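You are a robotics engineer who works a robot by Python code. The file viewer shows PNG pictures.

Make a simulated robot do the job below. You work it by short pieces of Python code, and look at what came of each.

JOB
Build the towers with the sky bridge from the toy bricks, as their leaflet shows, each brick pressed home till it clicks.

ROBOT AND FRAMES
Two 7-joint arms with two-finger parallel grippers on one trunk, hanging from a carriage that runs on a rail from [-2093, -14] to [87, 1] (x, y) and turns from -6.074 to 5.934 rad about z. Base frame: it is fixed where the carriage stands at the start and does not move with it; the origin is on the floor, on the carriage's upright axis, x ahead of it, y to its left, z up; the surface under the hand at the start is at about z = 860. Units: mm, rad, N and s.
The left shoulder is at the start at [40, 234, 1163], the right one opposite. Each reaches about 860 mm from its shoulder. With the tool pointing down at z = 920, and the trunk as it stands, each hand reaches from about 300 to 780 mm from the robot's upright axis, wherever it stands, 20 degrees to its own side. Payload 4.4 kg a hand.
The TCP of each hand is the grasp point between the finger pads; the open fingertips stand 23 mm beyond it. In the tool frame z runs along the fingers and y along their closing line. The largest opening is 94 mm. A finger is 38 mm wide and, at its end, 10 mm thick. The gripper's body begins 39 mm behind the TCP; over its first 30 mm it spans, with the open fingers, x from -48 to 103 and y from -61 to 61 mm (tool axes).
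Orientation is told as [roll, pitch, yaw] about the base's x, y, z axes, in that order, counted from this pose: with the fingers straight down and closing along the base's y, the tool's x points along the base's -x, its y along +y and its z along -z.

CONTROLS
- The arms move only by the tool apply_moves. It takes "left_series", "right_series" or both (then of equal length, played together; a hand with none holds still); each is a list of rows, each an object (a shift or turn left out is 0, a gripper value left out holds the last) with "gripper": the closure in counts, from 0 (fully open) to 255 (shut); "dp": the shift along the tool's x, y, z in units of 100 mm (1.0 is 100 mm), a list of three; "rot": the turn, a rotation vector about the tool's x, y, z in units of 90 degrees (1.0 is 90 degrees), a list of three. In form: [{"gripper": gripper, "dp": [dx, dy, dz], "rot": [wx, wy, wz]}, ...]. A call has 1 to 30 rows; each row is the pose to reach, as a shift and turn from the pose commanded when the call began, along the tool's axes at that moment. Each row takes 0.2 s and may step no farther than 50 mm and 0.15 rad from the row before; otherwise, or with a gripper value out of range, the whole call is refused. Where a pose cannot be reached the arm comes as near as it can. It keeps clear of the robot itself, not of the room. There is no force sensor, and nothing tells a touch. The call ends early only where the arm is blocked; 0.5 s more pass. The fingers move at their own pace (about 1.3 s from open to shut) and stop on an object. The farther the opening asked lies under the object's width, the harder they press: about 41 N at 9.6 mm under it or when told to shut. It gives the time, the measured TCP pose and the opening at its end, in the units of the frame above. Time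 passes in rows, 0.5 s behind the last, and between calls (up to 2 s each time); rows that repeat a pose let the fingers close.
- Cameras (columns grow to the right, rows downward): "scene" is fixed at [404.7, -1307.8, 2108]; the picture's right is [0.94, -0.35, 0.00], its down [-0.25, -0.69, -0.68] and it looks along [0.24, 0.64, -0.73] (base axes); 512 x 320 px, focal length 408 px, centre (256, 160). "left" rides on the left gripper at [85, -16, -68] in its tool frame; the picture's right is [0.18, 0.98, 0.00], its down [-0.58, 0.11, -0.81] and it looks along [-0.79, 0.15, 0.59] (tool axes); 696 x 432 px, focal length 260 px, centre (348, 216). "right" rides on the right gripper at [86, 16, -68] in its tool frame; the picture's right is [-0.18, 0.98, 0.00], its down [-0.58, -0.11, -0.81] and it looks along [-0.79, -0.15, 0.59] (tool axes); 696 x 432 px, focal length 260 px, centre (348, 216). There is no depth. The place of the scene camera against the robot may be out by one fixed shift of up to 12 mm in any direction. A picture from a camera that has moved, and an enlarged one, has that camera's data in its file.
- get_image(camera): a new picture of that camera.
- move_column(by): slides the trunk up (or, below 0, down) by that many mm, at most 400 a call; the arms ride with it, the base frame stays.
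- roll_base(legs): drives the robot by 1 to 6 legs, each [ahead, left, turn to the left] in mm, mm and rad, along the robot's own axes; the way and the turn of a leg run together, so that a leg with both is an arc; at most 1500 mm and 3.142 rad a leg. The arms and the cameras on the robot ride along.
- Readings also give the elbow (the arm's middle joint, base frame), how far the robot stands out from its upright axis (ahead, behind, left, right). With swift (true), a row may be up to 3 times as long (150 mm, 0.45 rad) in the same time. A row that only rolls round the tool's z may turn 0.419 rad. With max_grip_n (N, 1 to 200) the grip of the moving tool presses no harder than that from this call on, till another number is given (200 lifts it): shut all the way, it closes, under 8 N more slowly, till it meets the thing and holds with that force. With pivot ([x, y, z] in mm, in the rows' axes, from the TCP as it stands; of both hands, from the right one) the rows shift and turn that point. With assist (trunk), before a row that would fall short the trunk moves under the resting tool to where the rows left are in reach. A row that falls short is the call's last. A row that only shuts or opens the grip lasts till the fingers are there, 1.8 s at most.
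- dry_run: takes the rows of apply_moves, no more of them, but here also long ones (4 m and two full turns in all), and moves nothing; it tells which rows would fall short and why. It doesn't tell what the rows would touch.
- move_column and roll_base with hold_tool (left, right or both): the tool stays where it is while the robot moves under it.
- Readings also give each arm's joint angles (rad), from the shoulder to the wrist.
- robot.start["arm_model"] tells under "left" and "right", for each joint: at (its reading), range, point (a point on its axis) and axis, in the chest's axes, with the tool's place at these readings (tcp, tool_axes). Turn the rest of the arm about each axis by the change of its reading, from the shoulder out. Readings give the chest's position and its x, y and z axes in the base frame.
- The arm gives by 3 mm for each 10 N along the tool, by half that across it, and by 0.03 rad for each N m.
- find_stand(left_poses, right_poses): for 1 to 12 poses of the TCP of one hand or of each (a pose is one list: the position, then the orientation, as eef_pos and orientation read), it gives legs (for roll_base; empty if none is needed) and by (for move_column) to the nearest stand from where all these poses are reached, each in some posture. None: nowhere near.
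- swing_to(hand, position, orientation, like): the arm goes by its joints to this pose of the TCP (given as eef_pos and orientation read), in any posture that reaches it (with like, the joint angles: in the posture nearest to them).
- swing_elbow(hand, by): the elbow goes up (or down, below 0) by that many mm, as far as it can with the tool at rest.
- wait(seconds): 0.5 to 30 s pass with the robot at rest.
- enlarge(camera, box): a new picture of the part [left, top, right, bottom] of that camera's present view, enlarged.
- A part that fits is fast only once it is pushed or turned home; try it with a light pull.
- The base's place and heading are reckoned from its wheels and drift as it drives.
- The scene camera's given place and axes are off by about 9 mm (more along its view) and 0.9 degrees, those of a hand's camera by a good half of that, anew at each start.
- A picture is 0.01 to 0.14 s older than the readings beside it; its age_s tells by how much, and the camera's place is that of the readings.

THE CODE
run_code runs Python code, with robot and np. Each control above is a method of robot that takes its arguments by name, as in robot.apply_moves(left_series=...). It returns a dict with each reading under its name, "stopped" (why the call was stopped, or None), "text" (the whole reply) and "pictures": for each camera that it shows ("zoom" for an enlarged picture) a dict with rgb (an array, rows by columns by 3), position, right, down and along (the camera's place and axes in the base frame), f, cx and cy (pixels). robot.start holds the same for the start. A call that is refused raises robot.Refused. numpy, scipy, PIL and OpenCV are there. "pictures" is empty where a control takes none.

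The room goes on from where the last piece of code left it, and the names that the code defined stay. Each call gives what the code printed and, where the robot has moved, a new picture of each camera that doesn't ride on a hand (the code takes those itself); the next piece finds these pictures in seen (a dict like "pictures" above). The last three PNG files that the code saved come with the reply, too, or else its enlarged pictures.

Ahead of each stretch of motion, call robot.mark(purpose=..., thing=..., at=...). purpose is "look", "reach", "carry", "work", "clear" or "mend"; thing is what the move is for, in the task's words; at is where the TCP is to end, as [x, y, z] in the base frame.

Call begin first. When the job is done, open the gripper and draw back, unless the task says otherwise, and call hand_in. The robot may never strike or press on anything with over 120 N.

Request:
begin()

```text
The code runs in /workdir/runs/start0.
time_s: 0.0
left_eef_pos: [569.2, 123.2, 1112.3]
left_orientation: [-0.001, 0.0, 0.001]
left_finger_gap: 94.2
left_joint angles: [1.463, 0.424, -1.079, 1.52, 1.438, -2.011, 1.042]
left_elbow: [392.9, 365.4, 1140.9]
right_eef_pos: [536.6, -311.2, 1164.1]
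right_orientation: [-0.003, -0.001, 0.001]
right_finger_gap: 94.1
right_joint angles: [1.614, 0.853, -1.162, 1.621, 1.625, -2.011, 0.784]
right_elbow: [306.0, -498.1, 1185.2]
trunk travel left (down, up): [-300.0, 470.0]
robot x, y, heading: [-3.1, -4.3, -0.002]
stands out: [621.0, 94.0, 445.0, 578.0]
chest position: [-0.4, 0.6, 1162.9]
chest axes: [[1.0, 0.0, 0.0], [0.0, 1.0, 0.0], [0.0, 0.0, 1.0]]
at 0 s; pictures: scene
```

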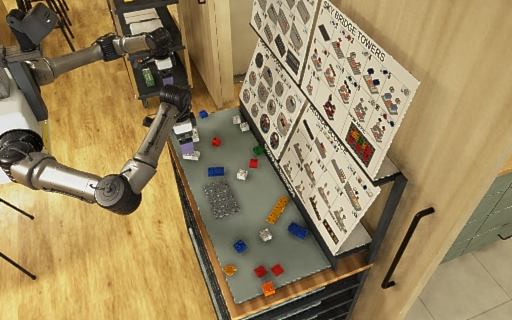

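```python
from PIL import Image
import json
print(robot.start.keys())
print(robot.start["arm_model"])
def save(p,name):
    Image.fromarray(p['rgb']).save(name)
P={}
for c in ['scene','left','right']:
    r=robot.get_image(camera=c)
    print(r['text'])
    p=r['pictures'][c]; P[c]=p
    print({k:v for k,v in p.items() if k!='rgb'})
    save(p,c+'.png')
```

```text
dict_keys(['stopped', 'text', 'time_s', 'left_eef_pos', 'left_orientation', 'left_finger_gap', 'left_joint angles', 'left_elbow', 'right_eef_pos', 'right_orientation', 'right_finger_gap', 'right_joint angles', 'right_elbow', 'trunk travel left (down, up)', 'robot x, y, heading', 'stands out', 'chest position', 'chest axes', 'pictures', 'arm_model'])
{'left': {'at': [1.46328, 0.42481, -1.07896, 1.52088, 1.43885, -2.0101, 1.04214], 'range': [[-1.15192, 2.96706], [-0.40143, 2.56563], [-2.56563, 2.56563], [0.03491, 2.51327], [-2.86234, 2.86234], [-2.00713, 2.00713], [-3.00197, 3.00197]], 'point': [[40.0, 161.4, 0.0], [40.0, 234.3, 0.0], [141.8, 280.7, -11.0], [392.1, 363.6, -23.1], [467.3, 296.3, 17.5], [568.4, 123.3, 111.6], [568.4, 123.3, 56.6]], 'axis': [[0.0, -1.0, 0.0], [0.1072, 0.0, 0.9942], [-0.9058, -0.4122, 0.0977], [0.0991, -0.4303, -0.8972], [-0.4565, 0.7815, -0.4252], [-0.8635, -0.5044, 0.0], [0.0, 0.0, 1.0]], 'slides': [False, False, False, False, False, False, False], 'tcp': [568.4, 123.3, -50.4], 'tool_axes': [[-1.0, 0.0, 0.0], [0.0, 1.0, 0.0], [0.0, 0.0, -1.0]]}, 'right': {'at': [1.61426, 0.85347, -1.16221, 1.62071, 1.6249, -2.0101, 0.78453], 'range': [[-1.15192, 2.96706], [-0.40143, 2.56563], [-2.56563, 2.56563], [0.03491, 2.51327], [-2.86234, 2.86234], [-2.00713, 2.00713], [-3.00197, 3.00197]], 'point': [[40.0, -161.4, 0.0], [40.0, -234.4, 0.0], [113.8, -319.0, 3.2], [307.0, -497.7, 24.0], [395.3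, -453.6, 69.9], [536.9, -311.9, 163.9], [537.0, -312.0, 108.9]], 'axis': [[0.0, -1.0, 0.0], [0.0434, 0.0, -0.9991], [0.6568, -0.7536, 0.0285], [-0.3389, -0.2611, 0.9039], [0.6401, 0.6401, 0.4249], [0.7068, -0.7074, 0.0008], [0.0003, -0.0008, -1.0]], 'slides': [False, False, False, False, False, False, False], 'tcp': [537.0, -312.1, 1.9], 'tool_axes': [[-1.0, -0.0005, -0.0003], [-0.0005, 1.0, -0.0008], [0.0003, -0.0008, -1.0]]}}
taken
{'position': array([  404.7, -1307.8,  2108. ]), 'right': array([ 0.9377, -0.3473,  0.    ]), 'down': array([-0.2546, -0.6873, -0.6803]), 'along': array([ 0.2363,  0.6379, -0.733 ]), 'f': 408.5, 'cx': 256.0, 'cy': 160.0, 'age_s': 0.03}
taken
{'position': array([ 482.8,  106.4, 1180.2]), 'right': array([-1.860e-01,  9.825e-01,  8.000e-04]), 'down': array([0.5809, 0.1093, 0.8066]), 'along': array([ 0.7924,  0.1506, -0.5911]), 'f': 260.2, 'cx': 348.0, 'cy': 216.0, 'age_s': 0.047}
taken
{'position': array([ 449.6, -295.3, 1232.7]), 'right': array([1.826e-01, 9.832e-01, 1.000e-04]), 'down': array([ 0.5813, -0.1081,  0.8065]), 'along': array([ 0.793 , -0.1472, -0.5913]), 'f': 260.2, 'cx': 348.0, 'cy': 216.0, 'age_s': 0.037}
at 0 s; pictures: scene.png, left.png, right.png
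```

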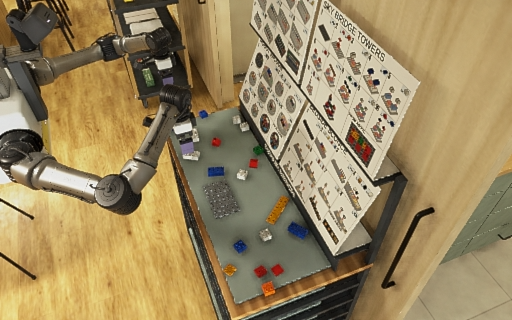

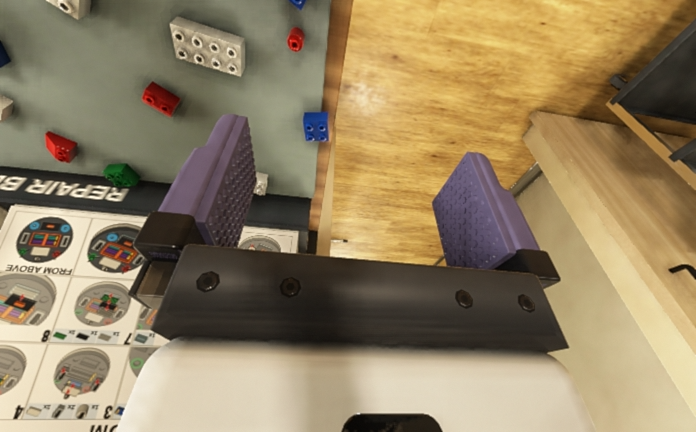

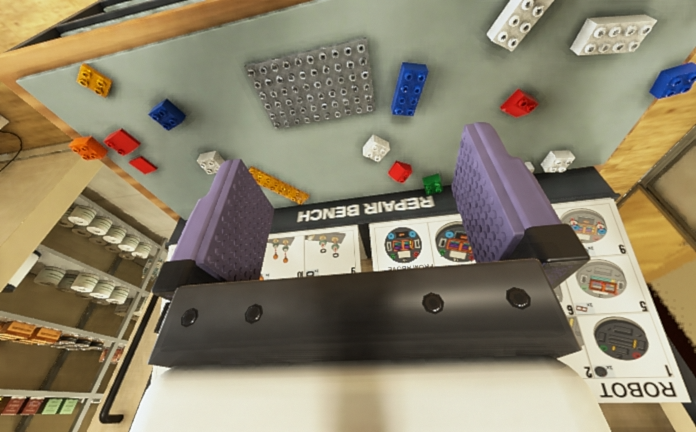

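```python
r=robot.enlarge(camera='scene',box=[290,0,430,190])
z=r['pictures']['zoom']; print(z['rgb'].shape,{k:v for k,v in z.items() if k!='rgb'})
save(z,'z1.png')
r=robot.enlarge(camera='scene',box=[160,100,340,305])
z=r['pictures']['zoom']; print(z['rgb'].shape,{k:v for k,v in z.items() if k!='rgb'})
save(z,'z2.png')
```

```text
(320, 512, 3) {'position': array([  404.7, -1307.8,  2108. ]), 'right': array([ 0.9377, -0.3473,  0.    ]), 'down': array([-0.2546, -0.6873, -0.6803]), 'along': array([ 0.2363,  0.6379, -0.733 ]), 'f': 688.1, 'cx': 80.8, 'cy': 269.5, 'age_s': 0.03}
(320, 512, 3) {'position': array([  404.7, -1307.8,  2108. ]), 'right': array([ 0.9377, -0.3473,  0.    ]), 'down': array([-0.2546, -0.6873, -0.6803]), 'along': array([ 0.2363,  0.6379, -0.733 ]), 'f': 637.7, 'cx': 265.4, 'cy': 93.7, 'age_s': 0.03}
at 0 s; pictures: z1.png, z2.png
```

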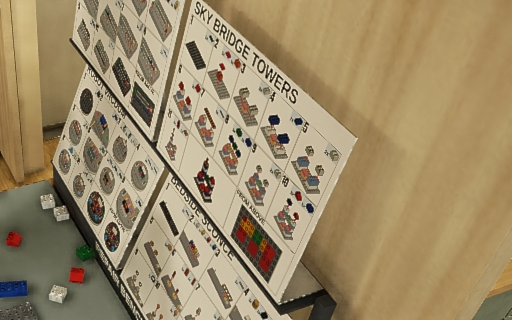

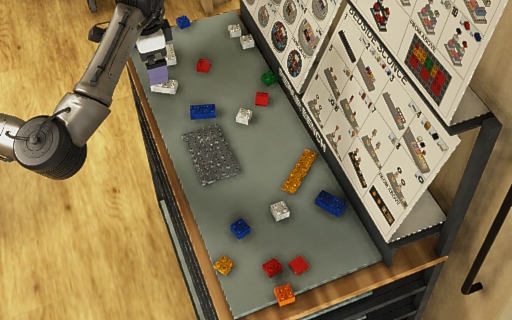

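```python
import cv2
def mosaic(cam,box,S=6):
    base=robot.get_image(camera=cam)['pictures'][cam]
    H,W=base['rgb'].shape[:2]
    l,t,r_,b=box
    w=W/S; h=H/S
    out=np.zeros((int((b-t)*S),int((r_-l)*S),3),np.float32); wt=np.zeros(out.shape[:2],np.float32)
    nx=max(1,int(np.ceil((r_-l-w)/(w*0.9)))+1); ny=max(1,int(np.ceil((b-t-h)/(h*0.9)))+1)
    for x in np.linspace(l,max(l,r_-w),nx):
        for y in np.linspace(t,max(t,b-h),ny):
            bx=[int(round(x)),int(round(y)),int(round(x))+int(w),int(round(y))+int(h)]
            bx[2]=min(bx[2],W); bx[3]=min(bx[3],H)
            z=robot.enlarge(camera=cam,box=bx)['pictures']['zoom']
            k=base['f']*S/z['f']
            ox=(base['cx']-l)*S-k*z['cx']; oy=(base['cy']-t)*S-k*z['cy']
            M=np.array([[k,0,ox+0.5*k-0.5],[0,k,oy+0.5*k-0.5]])
            im=cv2.warpAffine(z['rgb'].astype(np.float32),M,out.shape[1::-1],flags=cv2.INTER_CUBIC,borderMode=cv2.BORDER_REPLICATE)
            m=np.zeros(z['rgb'].shape[:2],np.float32); m[1:-1,1:-1]=1
            m=cv2.warpAffine(m,M,out.shape[1::-1])+0
            out+=im*m[...,None]; wt+=m
    out/=np.maximum(wt,1e-6)[...,None]
    p=dict(base); p['rgb']=np.clip(out,0,255).astype(np.uint8); p['f']=base['f']*S; p['cx']=(base['cx']-l)*S; p['cy']=(base['cy']-t)*S
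    return p
ML=mosaic('scene',[295,0,425,185]); save(ML,'leaf.png')
MT=mosaic('scene',[165,100,335,305]); save(MT,'table.png')
print(ML['rgb'].shape,MT['rgb'].shape)
```

```text
(1110, 780, 3) (1230, 1020, 3)
at 0 s; pictures: leaf.png, table.png
```

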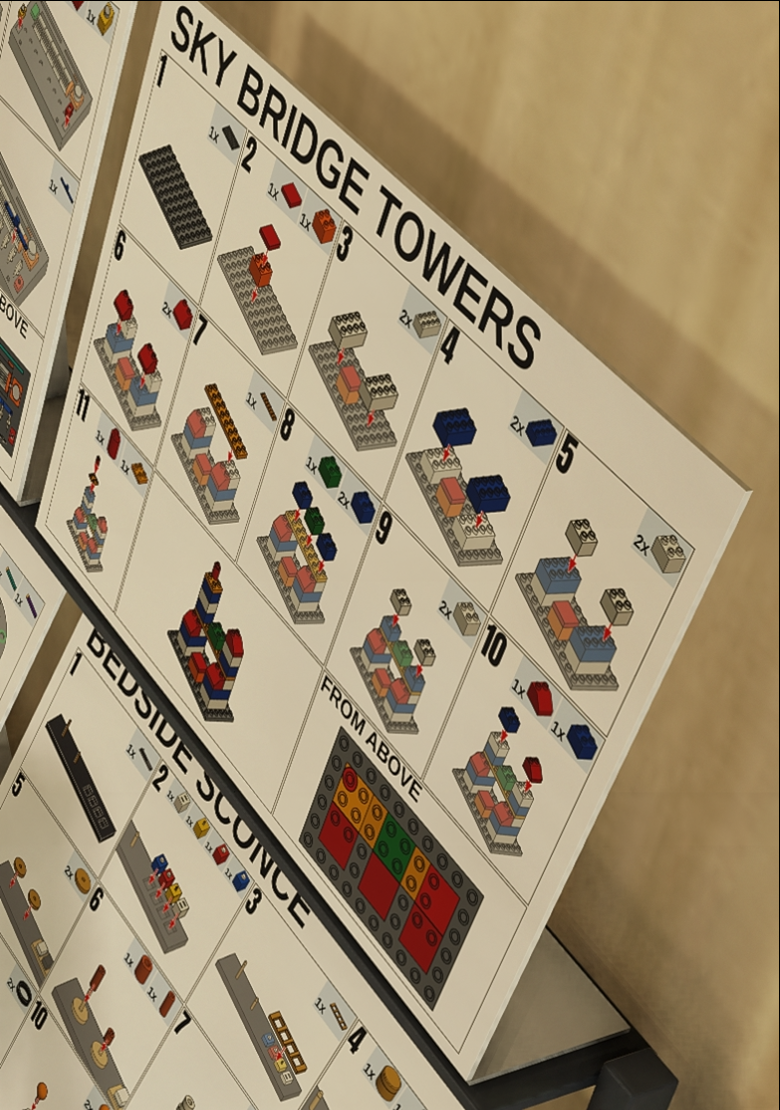

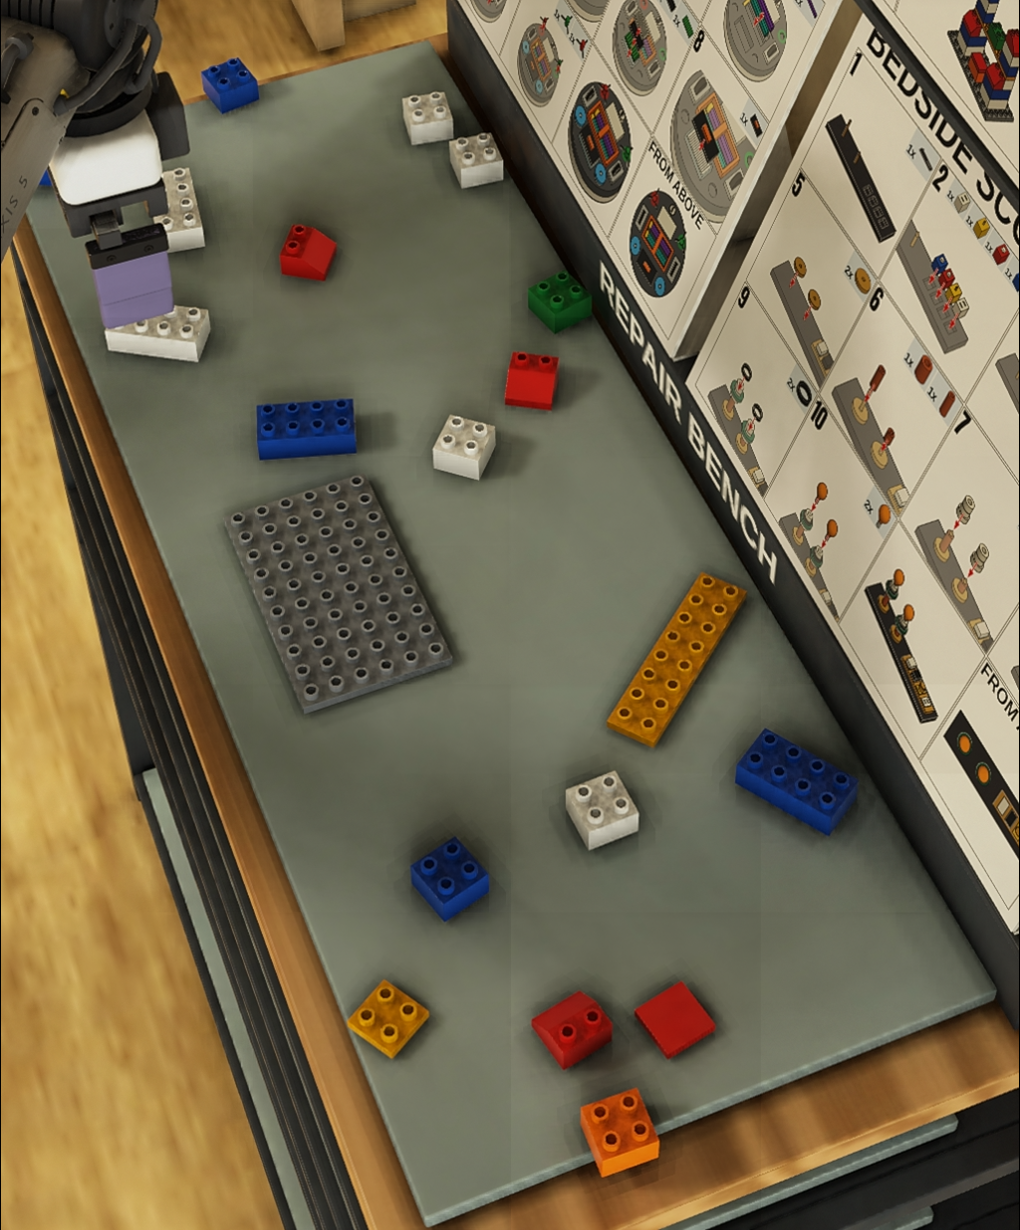

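```python
src=np.float32([[163,-2],[748,490],[470,1081],[36,527]])
def ray(p,u,v):
    d=p['along']+p['right']*(u-p['cx'])/p['f']+p['down']*(v-p['cy'])/p['f']
    return d/np.linalg.norm(d)
def hit(p,u,v,z):
    d=ray(p,u,v); return p['position']+d*(z-p['position'][2])/d[2]
def proj(p,X):
    X=np.asarray(X,float)-p['position']
    w=X@p['along']
    return np.stack([p['cx']+p['f']*(X@p['right'])/w,p['cy']+p['f']*(X@p['down'])/w],-1)
# aspect
rs=[ray(ML,*s) for s in src]
A=np.stack([-rs[1],rs[2],-rs[3]],1); l=np.linalg.solve(A,-rs[0])
pts=[rs[0],rs[1]*l[0],rs[2]*l[1],rs[3]*l[2]]
w=np.linalg.norm(pts[1]-pts[0]); h=np.linalg.norm(pts[3]-pts[0]); print(w,h,w/h,(pts[1]-pts[0])/w,(pts[3]-pts[0])/h)
Wd=2400; Hd=int(Wd*h/w)
Hm=cv2.getPerspectiveTransform(src,np.float32([[0,0],[Wd,0],[Wd,Hd],[0,Hd]]))
LR=cv2.warpPerspective(ML['rgb'],Hm,(Wd,Hd),flags=cv2.INTER_LANCZOS4)
Image.fromarray(LR).resize((1600,int(Hd*2/3))).save('LR.png')
print(LR.shape)
```

```text
0.3604209489276421 0.23646330290791556 1.5242151509149755 [-0.01347461 -0.9977486   0.06569758] [-0.14045105 -0.01505035 -0.98997323]
(1574, 2400, 3)
at 0 s; pictures: LR.png
```

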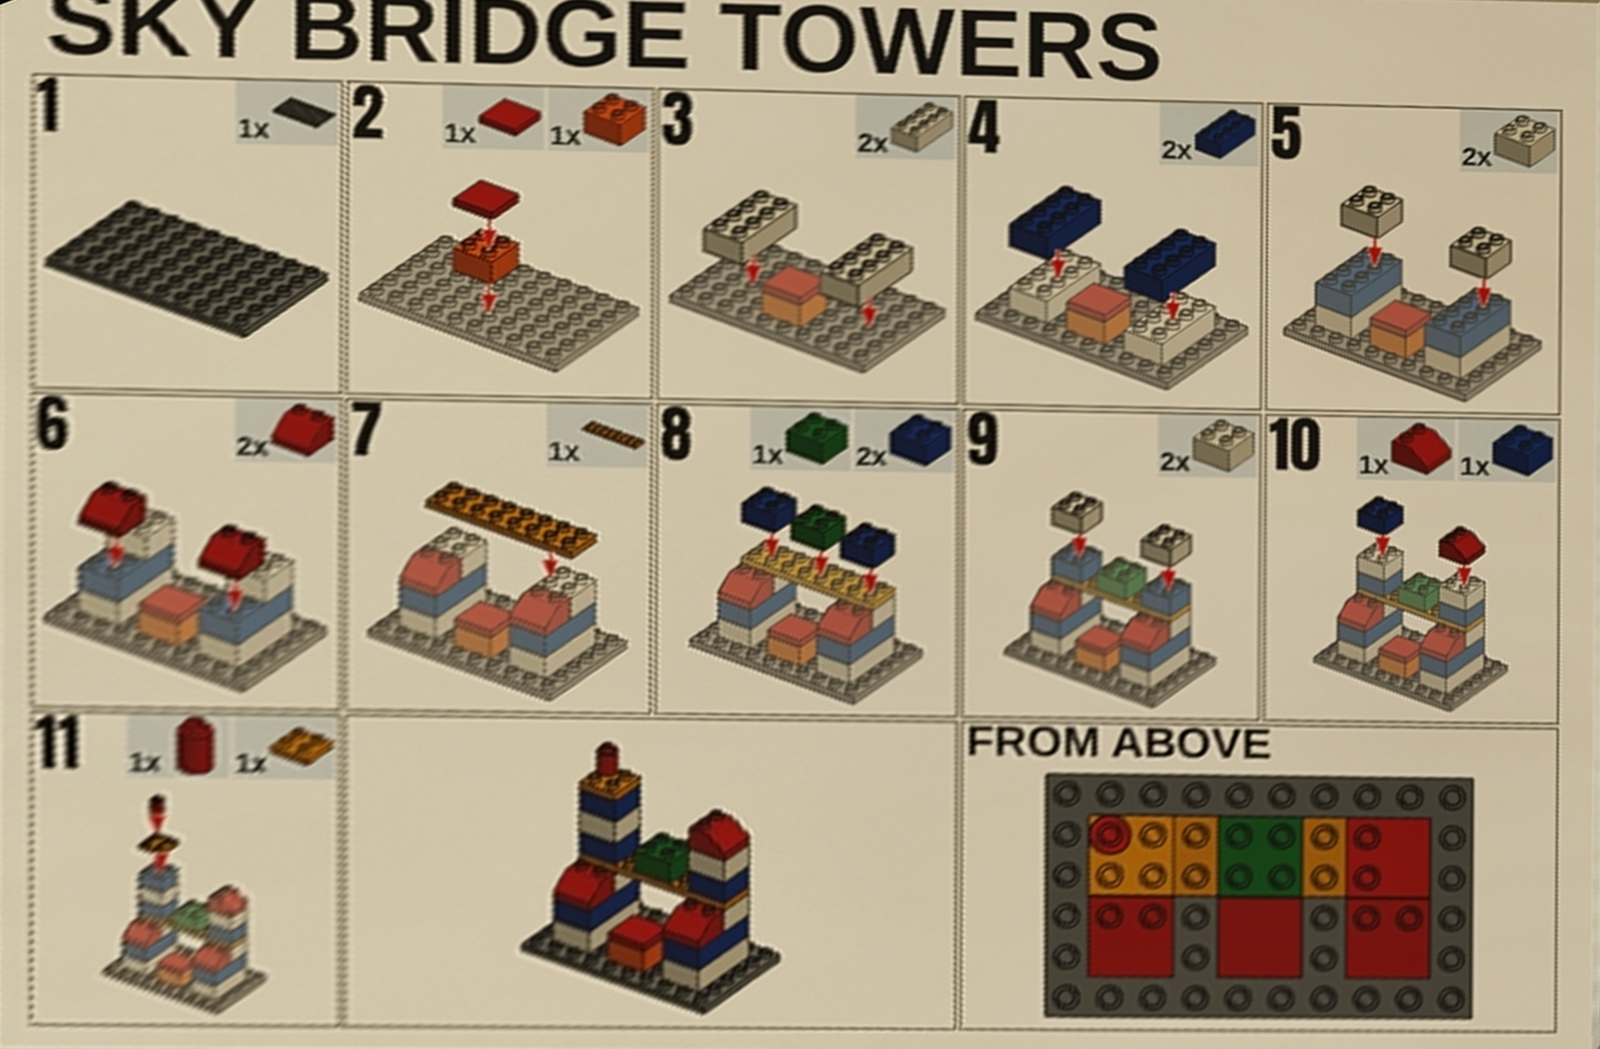

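```python
MR0=mosaic('right',[0,0,696,240],S=3); save(MR0,'r0.png')
ML0=mosaic('left',[0,0,360,240],S=4); save(ML0,'l0.png')
Image.fromarray(LR[1060:1574,700:2400]).save('LRb.png')
for n,(u,v) in dict(b00=(311,690),b01=(436,648),b10=(237,517),b11=(357,480)).items():
    print(n,hit(MT,u,v,870))
for n,(u,v,z) in dict(orange=(620,1120,882),tile=(675,1016,866),slope1=(572,1022,880),yplate=(388,1013,870),blue1=(449,866,882),white1=(602,797,882),blueL1=(797,770,882),long=(676,652,870),white2=(464,434,882),blueL2=(306,414,882),slope2=(533,370,880),green=(559,289,882),slope3=(308,245,880),whiteL1=(160,320,882),whiteL2=(175,195,882),white3=(476,147,882),white4=(428,105,882),blue2=(229,74,882)).items():
    print(n,hit(MT,u,v,z).round(0))
```

```text
b00 [ 573.02306873 -439.03037205  870.        ]
b01 [ 654.90809488 -435.60997018  870.        ]
b10 [ 566.94674721 -291.25941013  870.        ]
b11 [ 649.49880781 -288.34440361  870.        ]
orange [ 646. -770.  882.]
tile [ 700. -716.  866.]
slope1 [ 642. -707.  880.]
yplate [ 551. -662.  870.]
blue1 [ 611. -592.  882.]
white1 [ 709. -580.  882.]
blueL1 [ 824. -602.  882.]
long [ 794. -490.  870.]
white2 [ 726. -285.  882.]
blueL2 [ 632. -231.  882.]
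slope2 [ 789. -245.  880.]
green [ 832. -180.  882.]
slope3 [680. -75. 880.]
whiteL1 [ 562. -113.  882.]
whiteL2 [604.   7. 882.]
white3 [826. -21. 882.]
white4 [808.  37. 882.]
blue2 [676. 123. 882.]
at 0 s; pictures: l0.png, LRb.png
```

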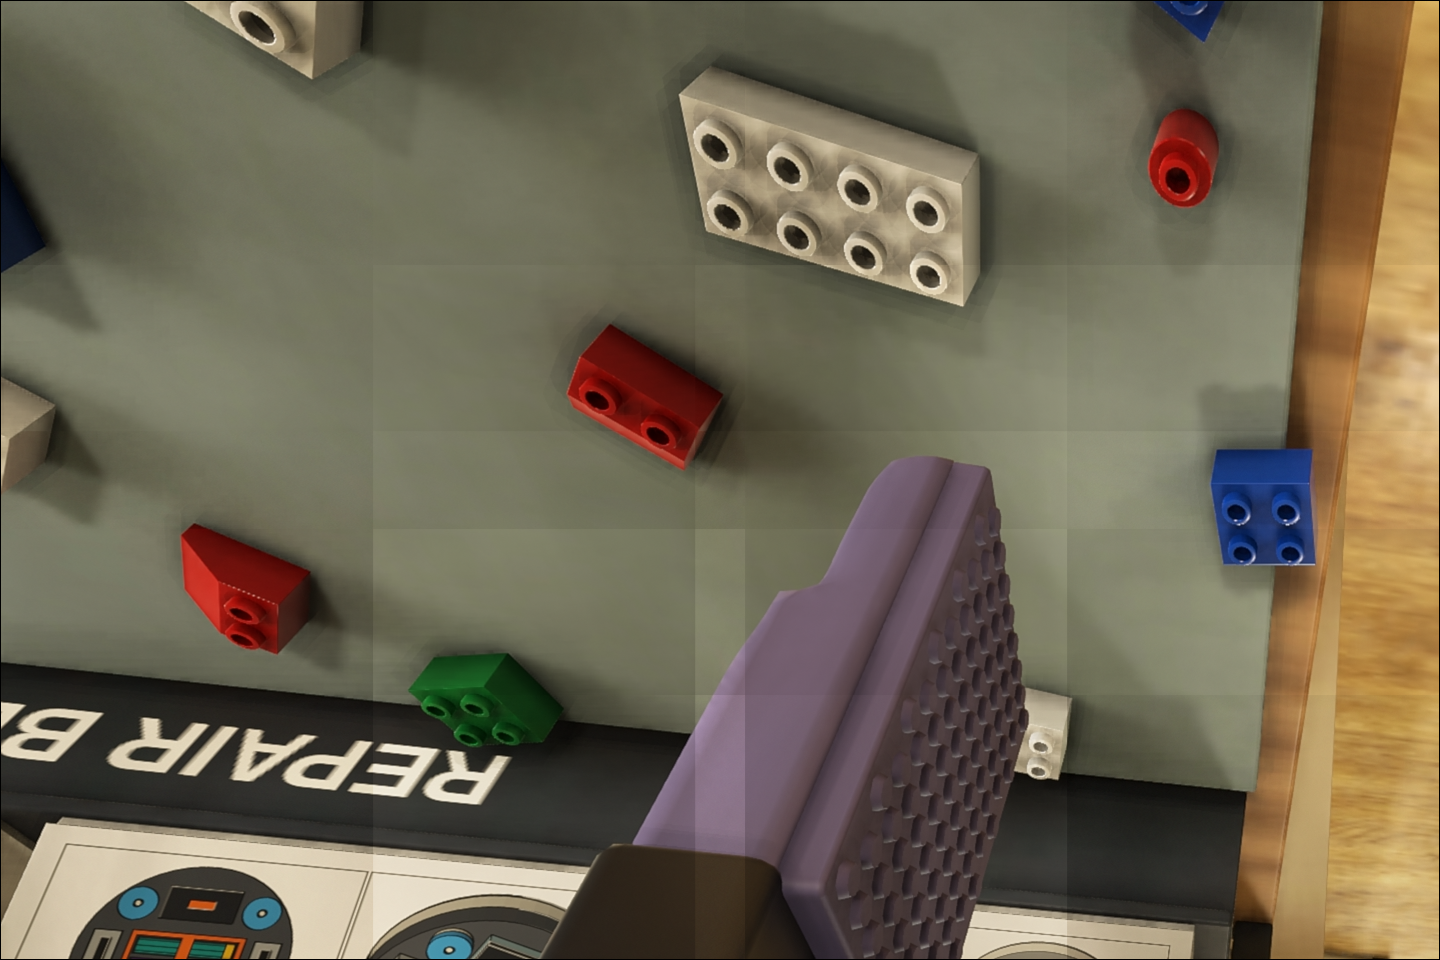

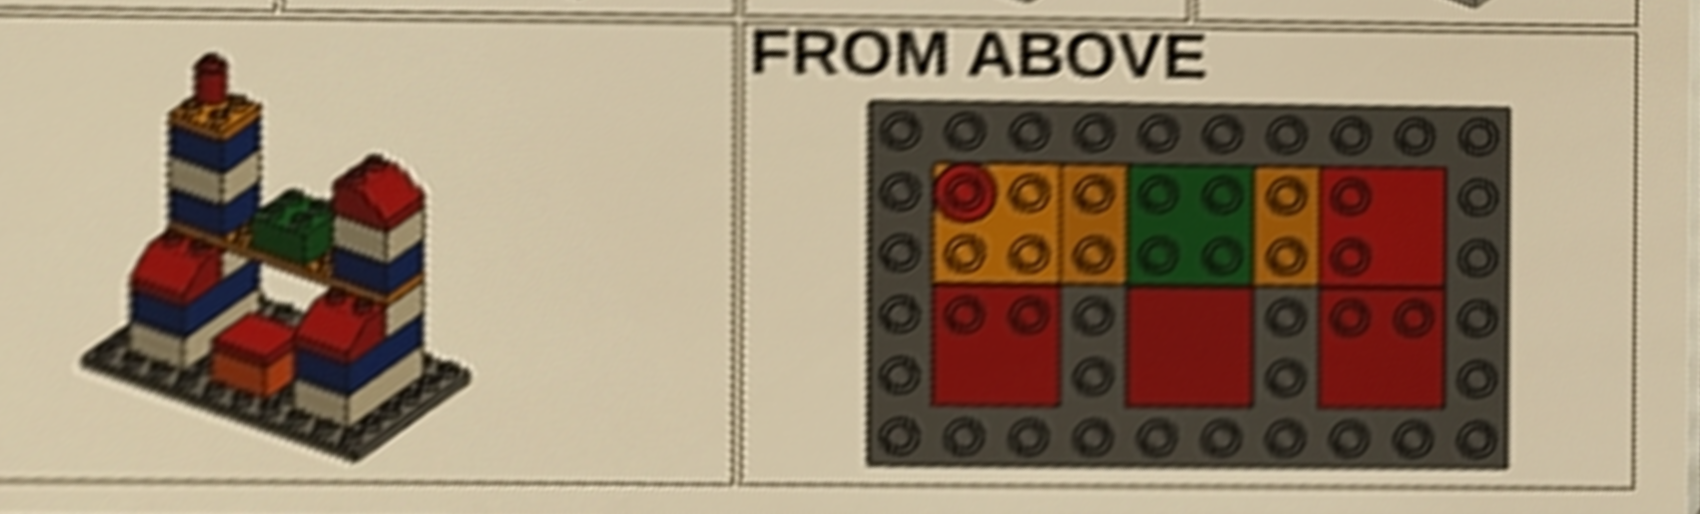

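View /workdir/runs/start0/r0.png

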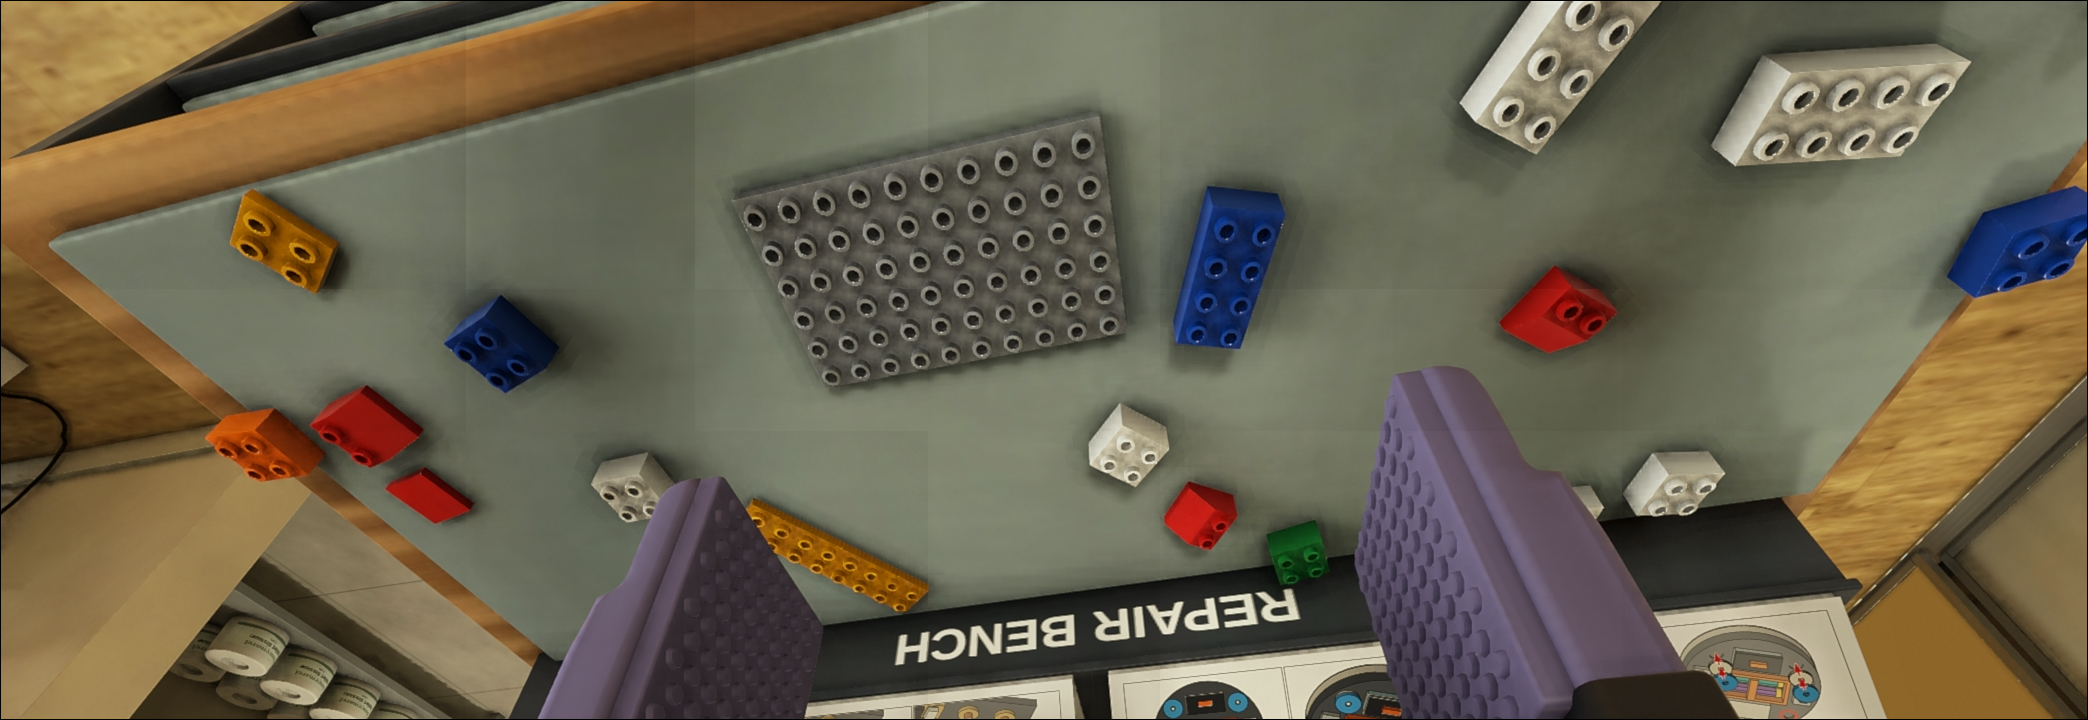

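```python
from scipy.spatial.transform import Rotation as Rot
from scipy.optimize import least_squares
from scipy import ndimage as ndi
MR0=mosaic('right',[0,0,696,240],S=6)
ML0=mosaic('left',[0,0,360,240],S=6)
def ortho(p,x0,x1,y0,y1,z,k):
    # picture: up=+x, left=+y
    xs=x1-(np.arange(int((x1-x0)*k))+.5)/k; ys=y1-(np.arange(int((y1-y0)*k))+.5)/k
    X,Y=np.meshgrid(xs,ys,indexing='ij')
    uv=proj(p,np.stack([X,Y,np.full_like(X,z)],-1)).astype(np.float32)-0.5
    return cv2.remap(p['rgb'],uv[...,0],uv[...,1],cv2.INTER_LINEAR)
def grid(im,x0,x1,y0,y1,k,step=50):
    im=im.copy()
    for x in np.arange(np.ceil(x0/step)*step,x1,step):
        v=int((x1-x)*k); cv2.line(im,(0,v),(12,v),(255,255,0),1); cv2.putText(im,str(int(x)),(14,v+4),0,0.4,(255,255,0),1)
    for y in np.arange(np.ceil(y0/step)*step,y1,step):
        u=int((y1-y)*k); cv2.line(im,(u,0),(u,12),(255,255,0),1); cv2.putText(im,str(int(y)),(u-14,26),0,0.4,(255,255,0),1)
    return im
a=grid(ortho(MR0,460,900,-820,180,882,1.6),460,900,-820,180,1.6)
b=grid(ortho(MT,460,900,-820,180,882,1.6),460,900,-820,180,1.6)
Image.fromarray(np.vstack([a,b])).save('o.png')
Image.fromarray(ortho(ML0,540,660,-60,70,882,8)).save('o2.png')
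```

```text
at 0 s; pictures: o.png, o2.png
```

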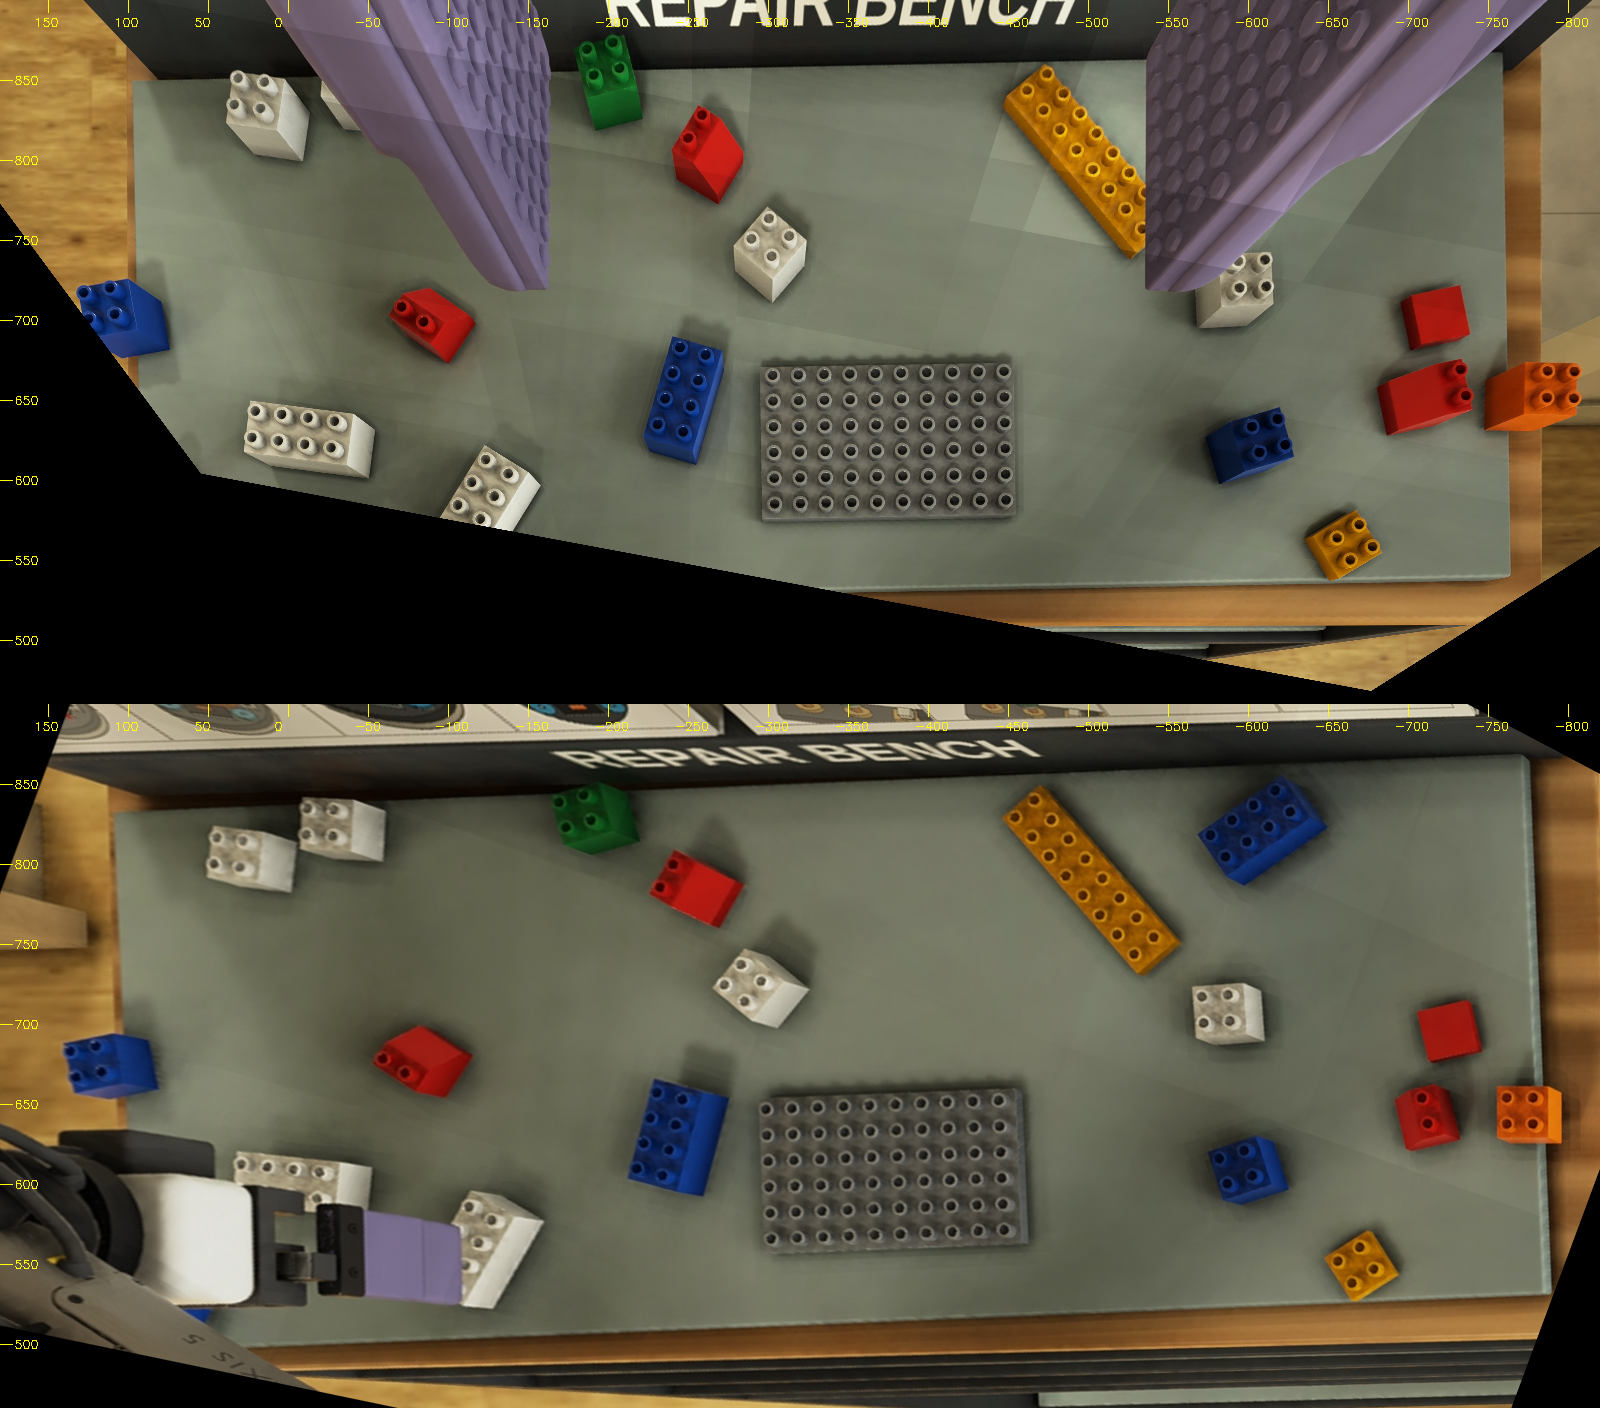

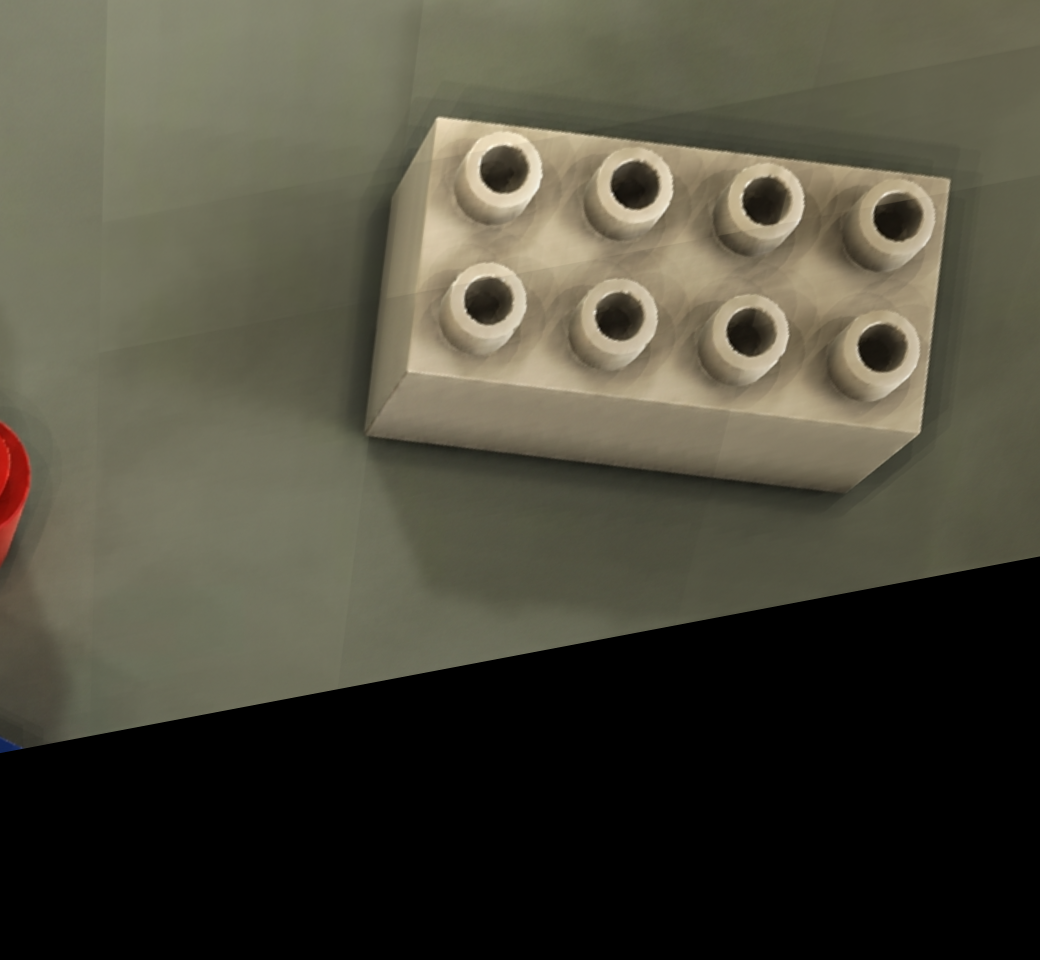

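```python
lib=r'''
import numpy as np, cv2
from scipy.spatial.transform import Rotation as Rot
from scipy.optimize import least_squares
from scipy import ndimage as ndi
from PIL import Image
PITCH=16.0; HS=4.4
def Rz(a): return Rot.from_euler('z',a).as_matrix()
KIND={'22':(2,2,19.2),'42':(4,2,19.2),'slope':(2,2,19.2),'p22':(2,2,6.4),'p82':(8,2,6.4),'tile':(2,2,6.4),'round':(1,1,19.2),'base':(6,10,6.4)}
def studs(kind):
    nx,ny,h=KIND[kind]
    if kind=='tile': return np.zeros((0,3))
    S=[[(i-(nx-1)/2)*PITCH,(j-(ny-1)/2)*PITCH,h+HS] for i in range(nx) for j in range(ny)]
    S=np.array(S)
    if kind=='slope': S=S[S[:,0]>0]   # slope falls towards -x
    return S
def ray(p,u,v):
    d=p['along']+p['right']*(u-p['cx'])/p['f']+p['down']*(v-p['cy'])/p['f']
    return d/np.linalg.norm(d)
def hit(p,u,v,z):
    d=ray(p,u,v); return p['position']+d*(z-p['position'][2])/d[2]
def proj(p,X):
    X=np.asarray(X,float)-p['position']
    w=X@p['along']
    return np.stack([p['cx']+p['f']*(X@p['right'])/w,p['cy']+p['f']*(X@p['down'])/w],-1)
def camR(p):
    M=np.stack([p['right'],p['down'],p['along']],1)
    U,_,V=np.linalg.svd(M); return U@V
def corr(p,c):
    R=camR(p); q=dict(p)
    q['position']=p['position']+R@np.asarray(c[:3])
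    R2=R@Rot.from_rotvec(c[3:6]).as_matrix()
    q['right'],q['down'],q['along']=R2.T
    if len(c)>6: q['f']=p['f']*(1+c[6])
    return q
def patch(p,X,half,k,R=np.eye(3)):
    n=int(half*k); t=np.arange(-n,n+1)/k
    A,B=np.meshgrid(t,t,indexing='ij')
    Pt=X+A[...,None]*R[:,0]+B[...,None]*R[:,1]
    uv=proj(p,Pt).astype(np.float32)-0.5
    return cv2.remap(p['rgb'],uv[...,0],uv[...,1],cv2.INTER_LINEAR),t
_K={}
def ringk(r,k):
    if (r,k) not in _K:
        n=int((r+1)*k); t=np.arange(-n,n+1)/k
        A,B=np.meshgrid(t,t,indexing='ij'); d=np.hypot(A,B)+1e-9
        w=np.exp(-0.5*((d-r)/0.12)**2); w/=w.sum()
        _K[(r,k)]=((w*A/d).astype(np.float32),(w*B/d).astype(np.float32))
    return _K[(r,k)]
RIN=3.05
def ringmap(im,k,r=None,sig=0.15):
    g=np.log(im.astype(np.float32).max(2)+25)
    ga=ndi.gaussian_filter(g,sig*k,order=(1,0))*k; gb=ndi.gaussian_filter(g,sig*k,order=(0,1))*k
    m=np.hypot(ga,gb); s=1/(m+0.35)
    ka,kb=ringk(r or RIN,k)
    return cv2.filter2D(ga*s,-1,ka)+cv2.filter2D(gb*s,-1,kb)
def findring(p,X,search=2.0,k=10,R=np.eye(3),r=None):
    X=np.asarray(X,float)
    if (X-p['position'])@p['along']<10: return None,0
    uv=proj(p,X); H,W=p['rgb'].shape[:2]
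    if not(0<uv[0]<W and 0<uv[1]<H): return None,0
    im,t=patch(p,X,search+5,k,R)
    if (im.sum(2)==0).mean()>0.15: return None,0
    sc=ringmap(im,k,r)
    A,B=np.meshgrid(t,t,indexing='ij')
    s2=np.where(np.hypot(A,B)<=search,sc,-9)
    i,j=np.unravel_index(s2.argmax(),s2.shape)
    if np.hypot(t[i],t[j])>search-1.5/k: return None,0
    di=0.5*(sc[i-1,j]-sc[i+1,j])/(sc[i-1,j]-2*sc[i,j]+sc[i+1,j]); dj=0.5*(sc[i,j-1]-sc[i,j+1])/(sc[i,j-1]-2*sc[i,j]+sc[i,j+1])
    return X+R[:,0]*(t[i]+di/k)+R[:,1]*(t[j]+dj/k),float(sc[i,j])
def world(kind,pose,z0):
    return studs(kind)@Rz(pose[2]).T+np.array([pose[0],pose[1],z0])
def coarse(p,kind,pose,z0,dxy=8,dyaw=0.2,k=6):
    S=studs(kind); half=np.hypot(S[:,0],S[:,1]).max()+dxy+8
    X=np.array([pose[0],pose[1],z0+S[0,2]])
    im,t=patch(p,X,half,k); sc=ndi.gaussian_filter(np.maximum(ringmap(im,k,sig=0.2),0)**2,0.4*k)
    n=len(t)//2; m=int(dxy*k); best=(-1,)
    for a in np.arange(-dyaw,dyaw+1e-9,0.01):
        Q=S@Rz(pose[2]+a).T; acc=0
        for q in Q:
            i=n+int(round(q[0]*k)); j=n+int(round(q[1]*k)); acc=acc+sc[i-m:i+m+1,j-m:j+m+1]
        i,j=np.unravel_index(acc.argmax(),acc.shape)
        if acc[i,j]>best[0]: best=(acc[i,j],[pose[0]+(i-m)/k,pose[1]+(j-m)/k,pose[2]+a])
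    return np.array(best[1]),best[0]/len(S)
'''
open('lib.py','w').write(lib); exec(lib)
for r in [2.8,2.9,3.0,3.05,3.1,3.2]:
    print(r,[round(findring(ML0,[660-v/8,70-u/8,882],r=r)[1],3) for u,v in [(504,168),(634,184),(765,200),(488,300),(882,347)]])
def rp(u,v): return np.array([900-v/1.6,180-u/1.6])
def sp(u,v): return np.array([900-(v-704)/1.6,180-u/1.6])
# two studs (adjacent along the brick's x) in the scene top view, and centre
INIT={
'base':('base',(885,1170),0.03),
'orange':('22',(1520,1111),0.0),'slope1':('slope',(1437,1108),1.72),'yplate':('p22',(1356,1265),0.55),'blue1':('22',(1236,1166),0.3),'white1':('22',(1216,1009),0.08),
'blueL1':('42',(1251,816),-1.0),'long':('p82',(1086,877),0.72),'white2':('22',(743,983),0.75),'blueL2':('42',(656,1134),-0.27),'slope2':('slope',(678,881),1.05),'green':('22',(579,812),0.35),
'slope3':('slope',(401,1055),2.57),'whiteL2':('42',(278,1181),1.45),'white3':('22',(319,822),0.0),'white4':('22',(228,852),-0.1),'blue2':('22',(86,1062),0.2),'whiteL1':('42',(470,1240),-0.5)}
B={}
for n,(kind,uv,yaw) in INIT.items():
    c=sp(*uv); X=np.array([c[0],c[1],882.]); px=proj(MT,X); X=hit(MT,*px,862+KIND[kind][2]+HS)
    pose,s=coarse(MT,kind,[X[0],X[1],yaw],862,dxy=6,dyaw=0.25)
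    B[n]=dict(kind=kind,pose=pose); print(n,pose.round(2),round(s,3))
def overlay(p,B,z0,name,scale=1):
    im=p['rgb'].copy()
    for n,b in B.items():
        for q in proj(p,world(b['kind'],b['pose'],b.get('z',0)+z0)): 
            if abs(q).max()<1e4: cv2.circle(im,(int(q[0]),int(q[1])),2,(0,255,255),-1)
    Image.fromarray(cv2.resize(im,None,fx=scale,fy=scale,interpolation=cv2.INTER_AREA)).save(name)
overlay(MT,B,862,'o.png')
```

```text
2.8 [0.75, 0.766, 0.751, 0.755, 0.753]
2.9 [0.791, 0.807, 0.785, 0.792, 0.791]
3.0 [0.795, 0.814, 0.787, 0.795, 0.799]
3.05 [0.782, 0.804, 0.773, 0.781, 0.788]
3.1 [0.758, 0.784, 0.751, 0.756, 0.766]
3.2 [0.679, 0.706, 0.673, 0.663, 0.681]
base [ 6.1047e+02 -3.6627e+02  4.0000e-02] 0.132
orange [ 6.4508e+02 -7.7149e+02 -1.0000e-02] 0.267
slope1 [ 646.79 -720.11    1.8 ] 0.255
yplate [ 5.5031e+02 -6.6263e+02  5.6000e-01] 0.258
blue1 [ 6.0982e+02 -5.9454e+02  2.9000e-01] 0.215
white1 [ 7.0848e+02 -5.8208e+02  8.0000e-02] 0.264
blueL1 [ 824.06 -603.54   -0.97] 0.211
long [ 7.9460e+02 -4.9163e+02  7.2000e-01] 0.156
white2 [ 724.69 -287.21    0.89] 0.222
blueL2 [ 6.3045e+02 -2.3551e+02 -2.6000e-01] 0.177
slope2 [ 787.42 -246.88    1.05] 0.194
green [ 8.3158e+02 -1.8269e+02  2.6000e-01] 0.182
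slope3 [679.68 -74.13   2.58] 0.17
whiteL2 [601.18   1.5    1.48] 0.102
white3 [ 8.2469e+02 -2.4040e+01 -5.0000e-02] 0.136
white4 [ 8.060e+02  3.316e+01 -1.000e-01] 0.13
blue2 [6.7566e+02 1.2196e+02 2.0000e-01] 0.153
whiteL1 [ 5.6008e+02 -1.1163e+02 -5.3000e-01] 0.092
at 0 s; pictures: o.png
```

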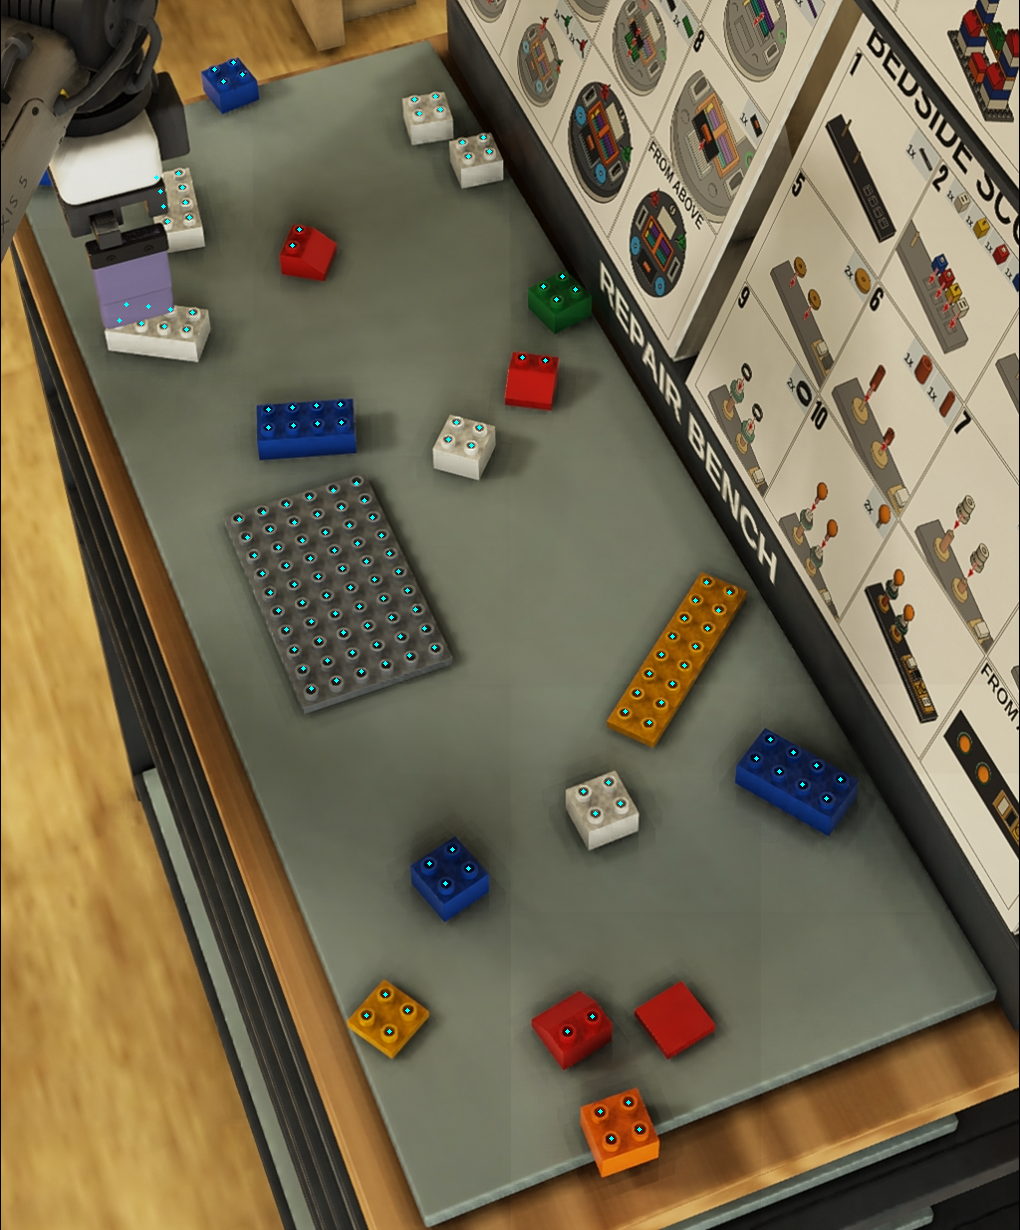

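```python
np.set_printoptions(suppress=True,precision=3,linewidth=160)
lib=lib.replace('RIN=3.05','RIN=2.97'); open('lib.py','w').write(lib); exec(lib)
p=B['slope1']['pose']; B['slope1']['pose']=np.array([p[0]+16*np.cos(p[2]),p[1]+16*np.sin(p[2]),p[2]-np.pi])
OBS=[]  # (view, brick, stud index, u, v, score)
def observe(vi,pc,n,kind,pose,z0,thr=0.3,search=1.5):
    out=[]
    for i,X in enumerate(world(kind,pose,z0)):
        Y,s=findring(pc,X,search=search)
        if Y is not None and s>thr:
            u,v=proj(pc,Y); out.append((vi,n,i,u,v,s))
    return out
V=[dict(cam='scene',p=MT),dict(cam='right',p=MR0),dict(cam='left',p=ML0)]
for n,b in B.items(): OBS+=observe(0,MT,n,b['kind'],b['pose'],862,thr=0.3)
for vi,names,off in [(1,['base','orange','slope1','yplate','blue1','long','white2','blueL2','slope2','green','slope3','whiteL2','white4','blue2','whiteL1','white1'],None),(2,['whiteL2','slope3','blue2','green','slope2'],None)]:
    for n in names:
        b=B[n]; g=b['pose']+np.array([20 if b['pose'][1]>-400 else 12,-7,-0.02])
        if n=='base': g=b['pose']+np.array([14,-5,-0.03])
        pose,s=coarse(V[vi]['p'],b['kind'],g,862,dxy=7 if n in('base','long') else 13,dyaw=0.1)
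        o=observe(vi,V[vi]['p'],n,b['kind'],pose,862,search=2.5)
        print(vi,n,(pose-b['pose']),round(s,2),len(o)); OBS+=o
```

```text
1 base [ 20.333 -11.167  -0.02 ] 0.06 50
1 orange [ 12.333 -18.833  -0.02 ] 0.28 4
1 slope1 [ 14.    -17.667  -0.03 ] 0.32 2
1 yplate [ 13.667 -13.833  -0.03 ] 0.32 4
1 blue1 [ 16.    -15.167  -0.   ] 0.34 4
1 long [ 9.5   -5.667 -0.03 ] 0.06 8
1 white2 [ 23.833 -14.167  -0.03 ] 0.22 4
1 blueL2 [ 23.833 -11.167  -0.03 ] 0.21 8
1 slope2 [ 25.667 -15.     -0.01 ] 0.25 2
1 green [ 27.333 -15.5    -0.   ] 0.23 4
1 slope3 [ 27.833 -10.5    -0.03 ] 0.31 2
1 whiteL2 [28.667 -7.833 -0.04 ] 0.22 8
1 white4 [ 31.667 -12.167  -0.06 ] 0.21 4
1 blue2 [32.    -8.333 -0.02 ] 0.23 3
1 whiteL1 [25.833 -7.833 -0.02 ] 0.18 5
1 white1 [ 17.5  -17.5   -0.02] 0.27 4
2 whiteL2 [ 24.667 -16.667  -0.03 ] 0.3 8
2 slope3 [ 23.667 -18.167  -0.03 ] 0.38 2
2 blue2 [ 26.5   -17.333  -0.   ] 0.32 4
2 green [ 21.167 -19.667  -0.   ] 0.28 4
2 slope2 [ 20.333 -18.667  -0.01 ] 0.31 2
at 0 s; pictures: none, as the robot has not moved
```

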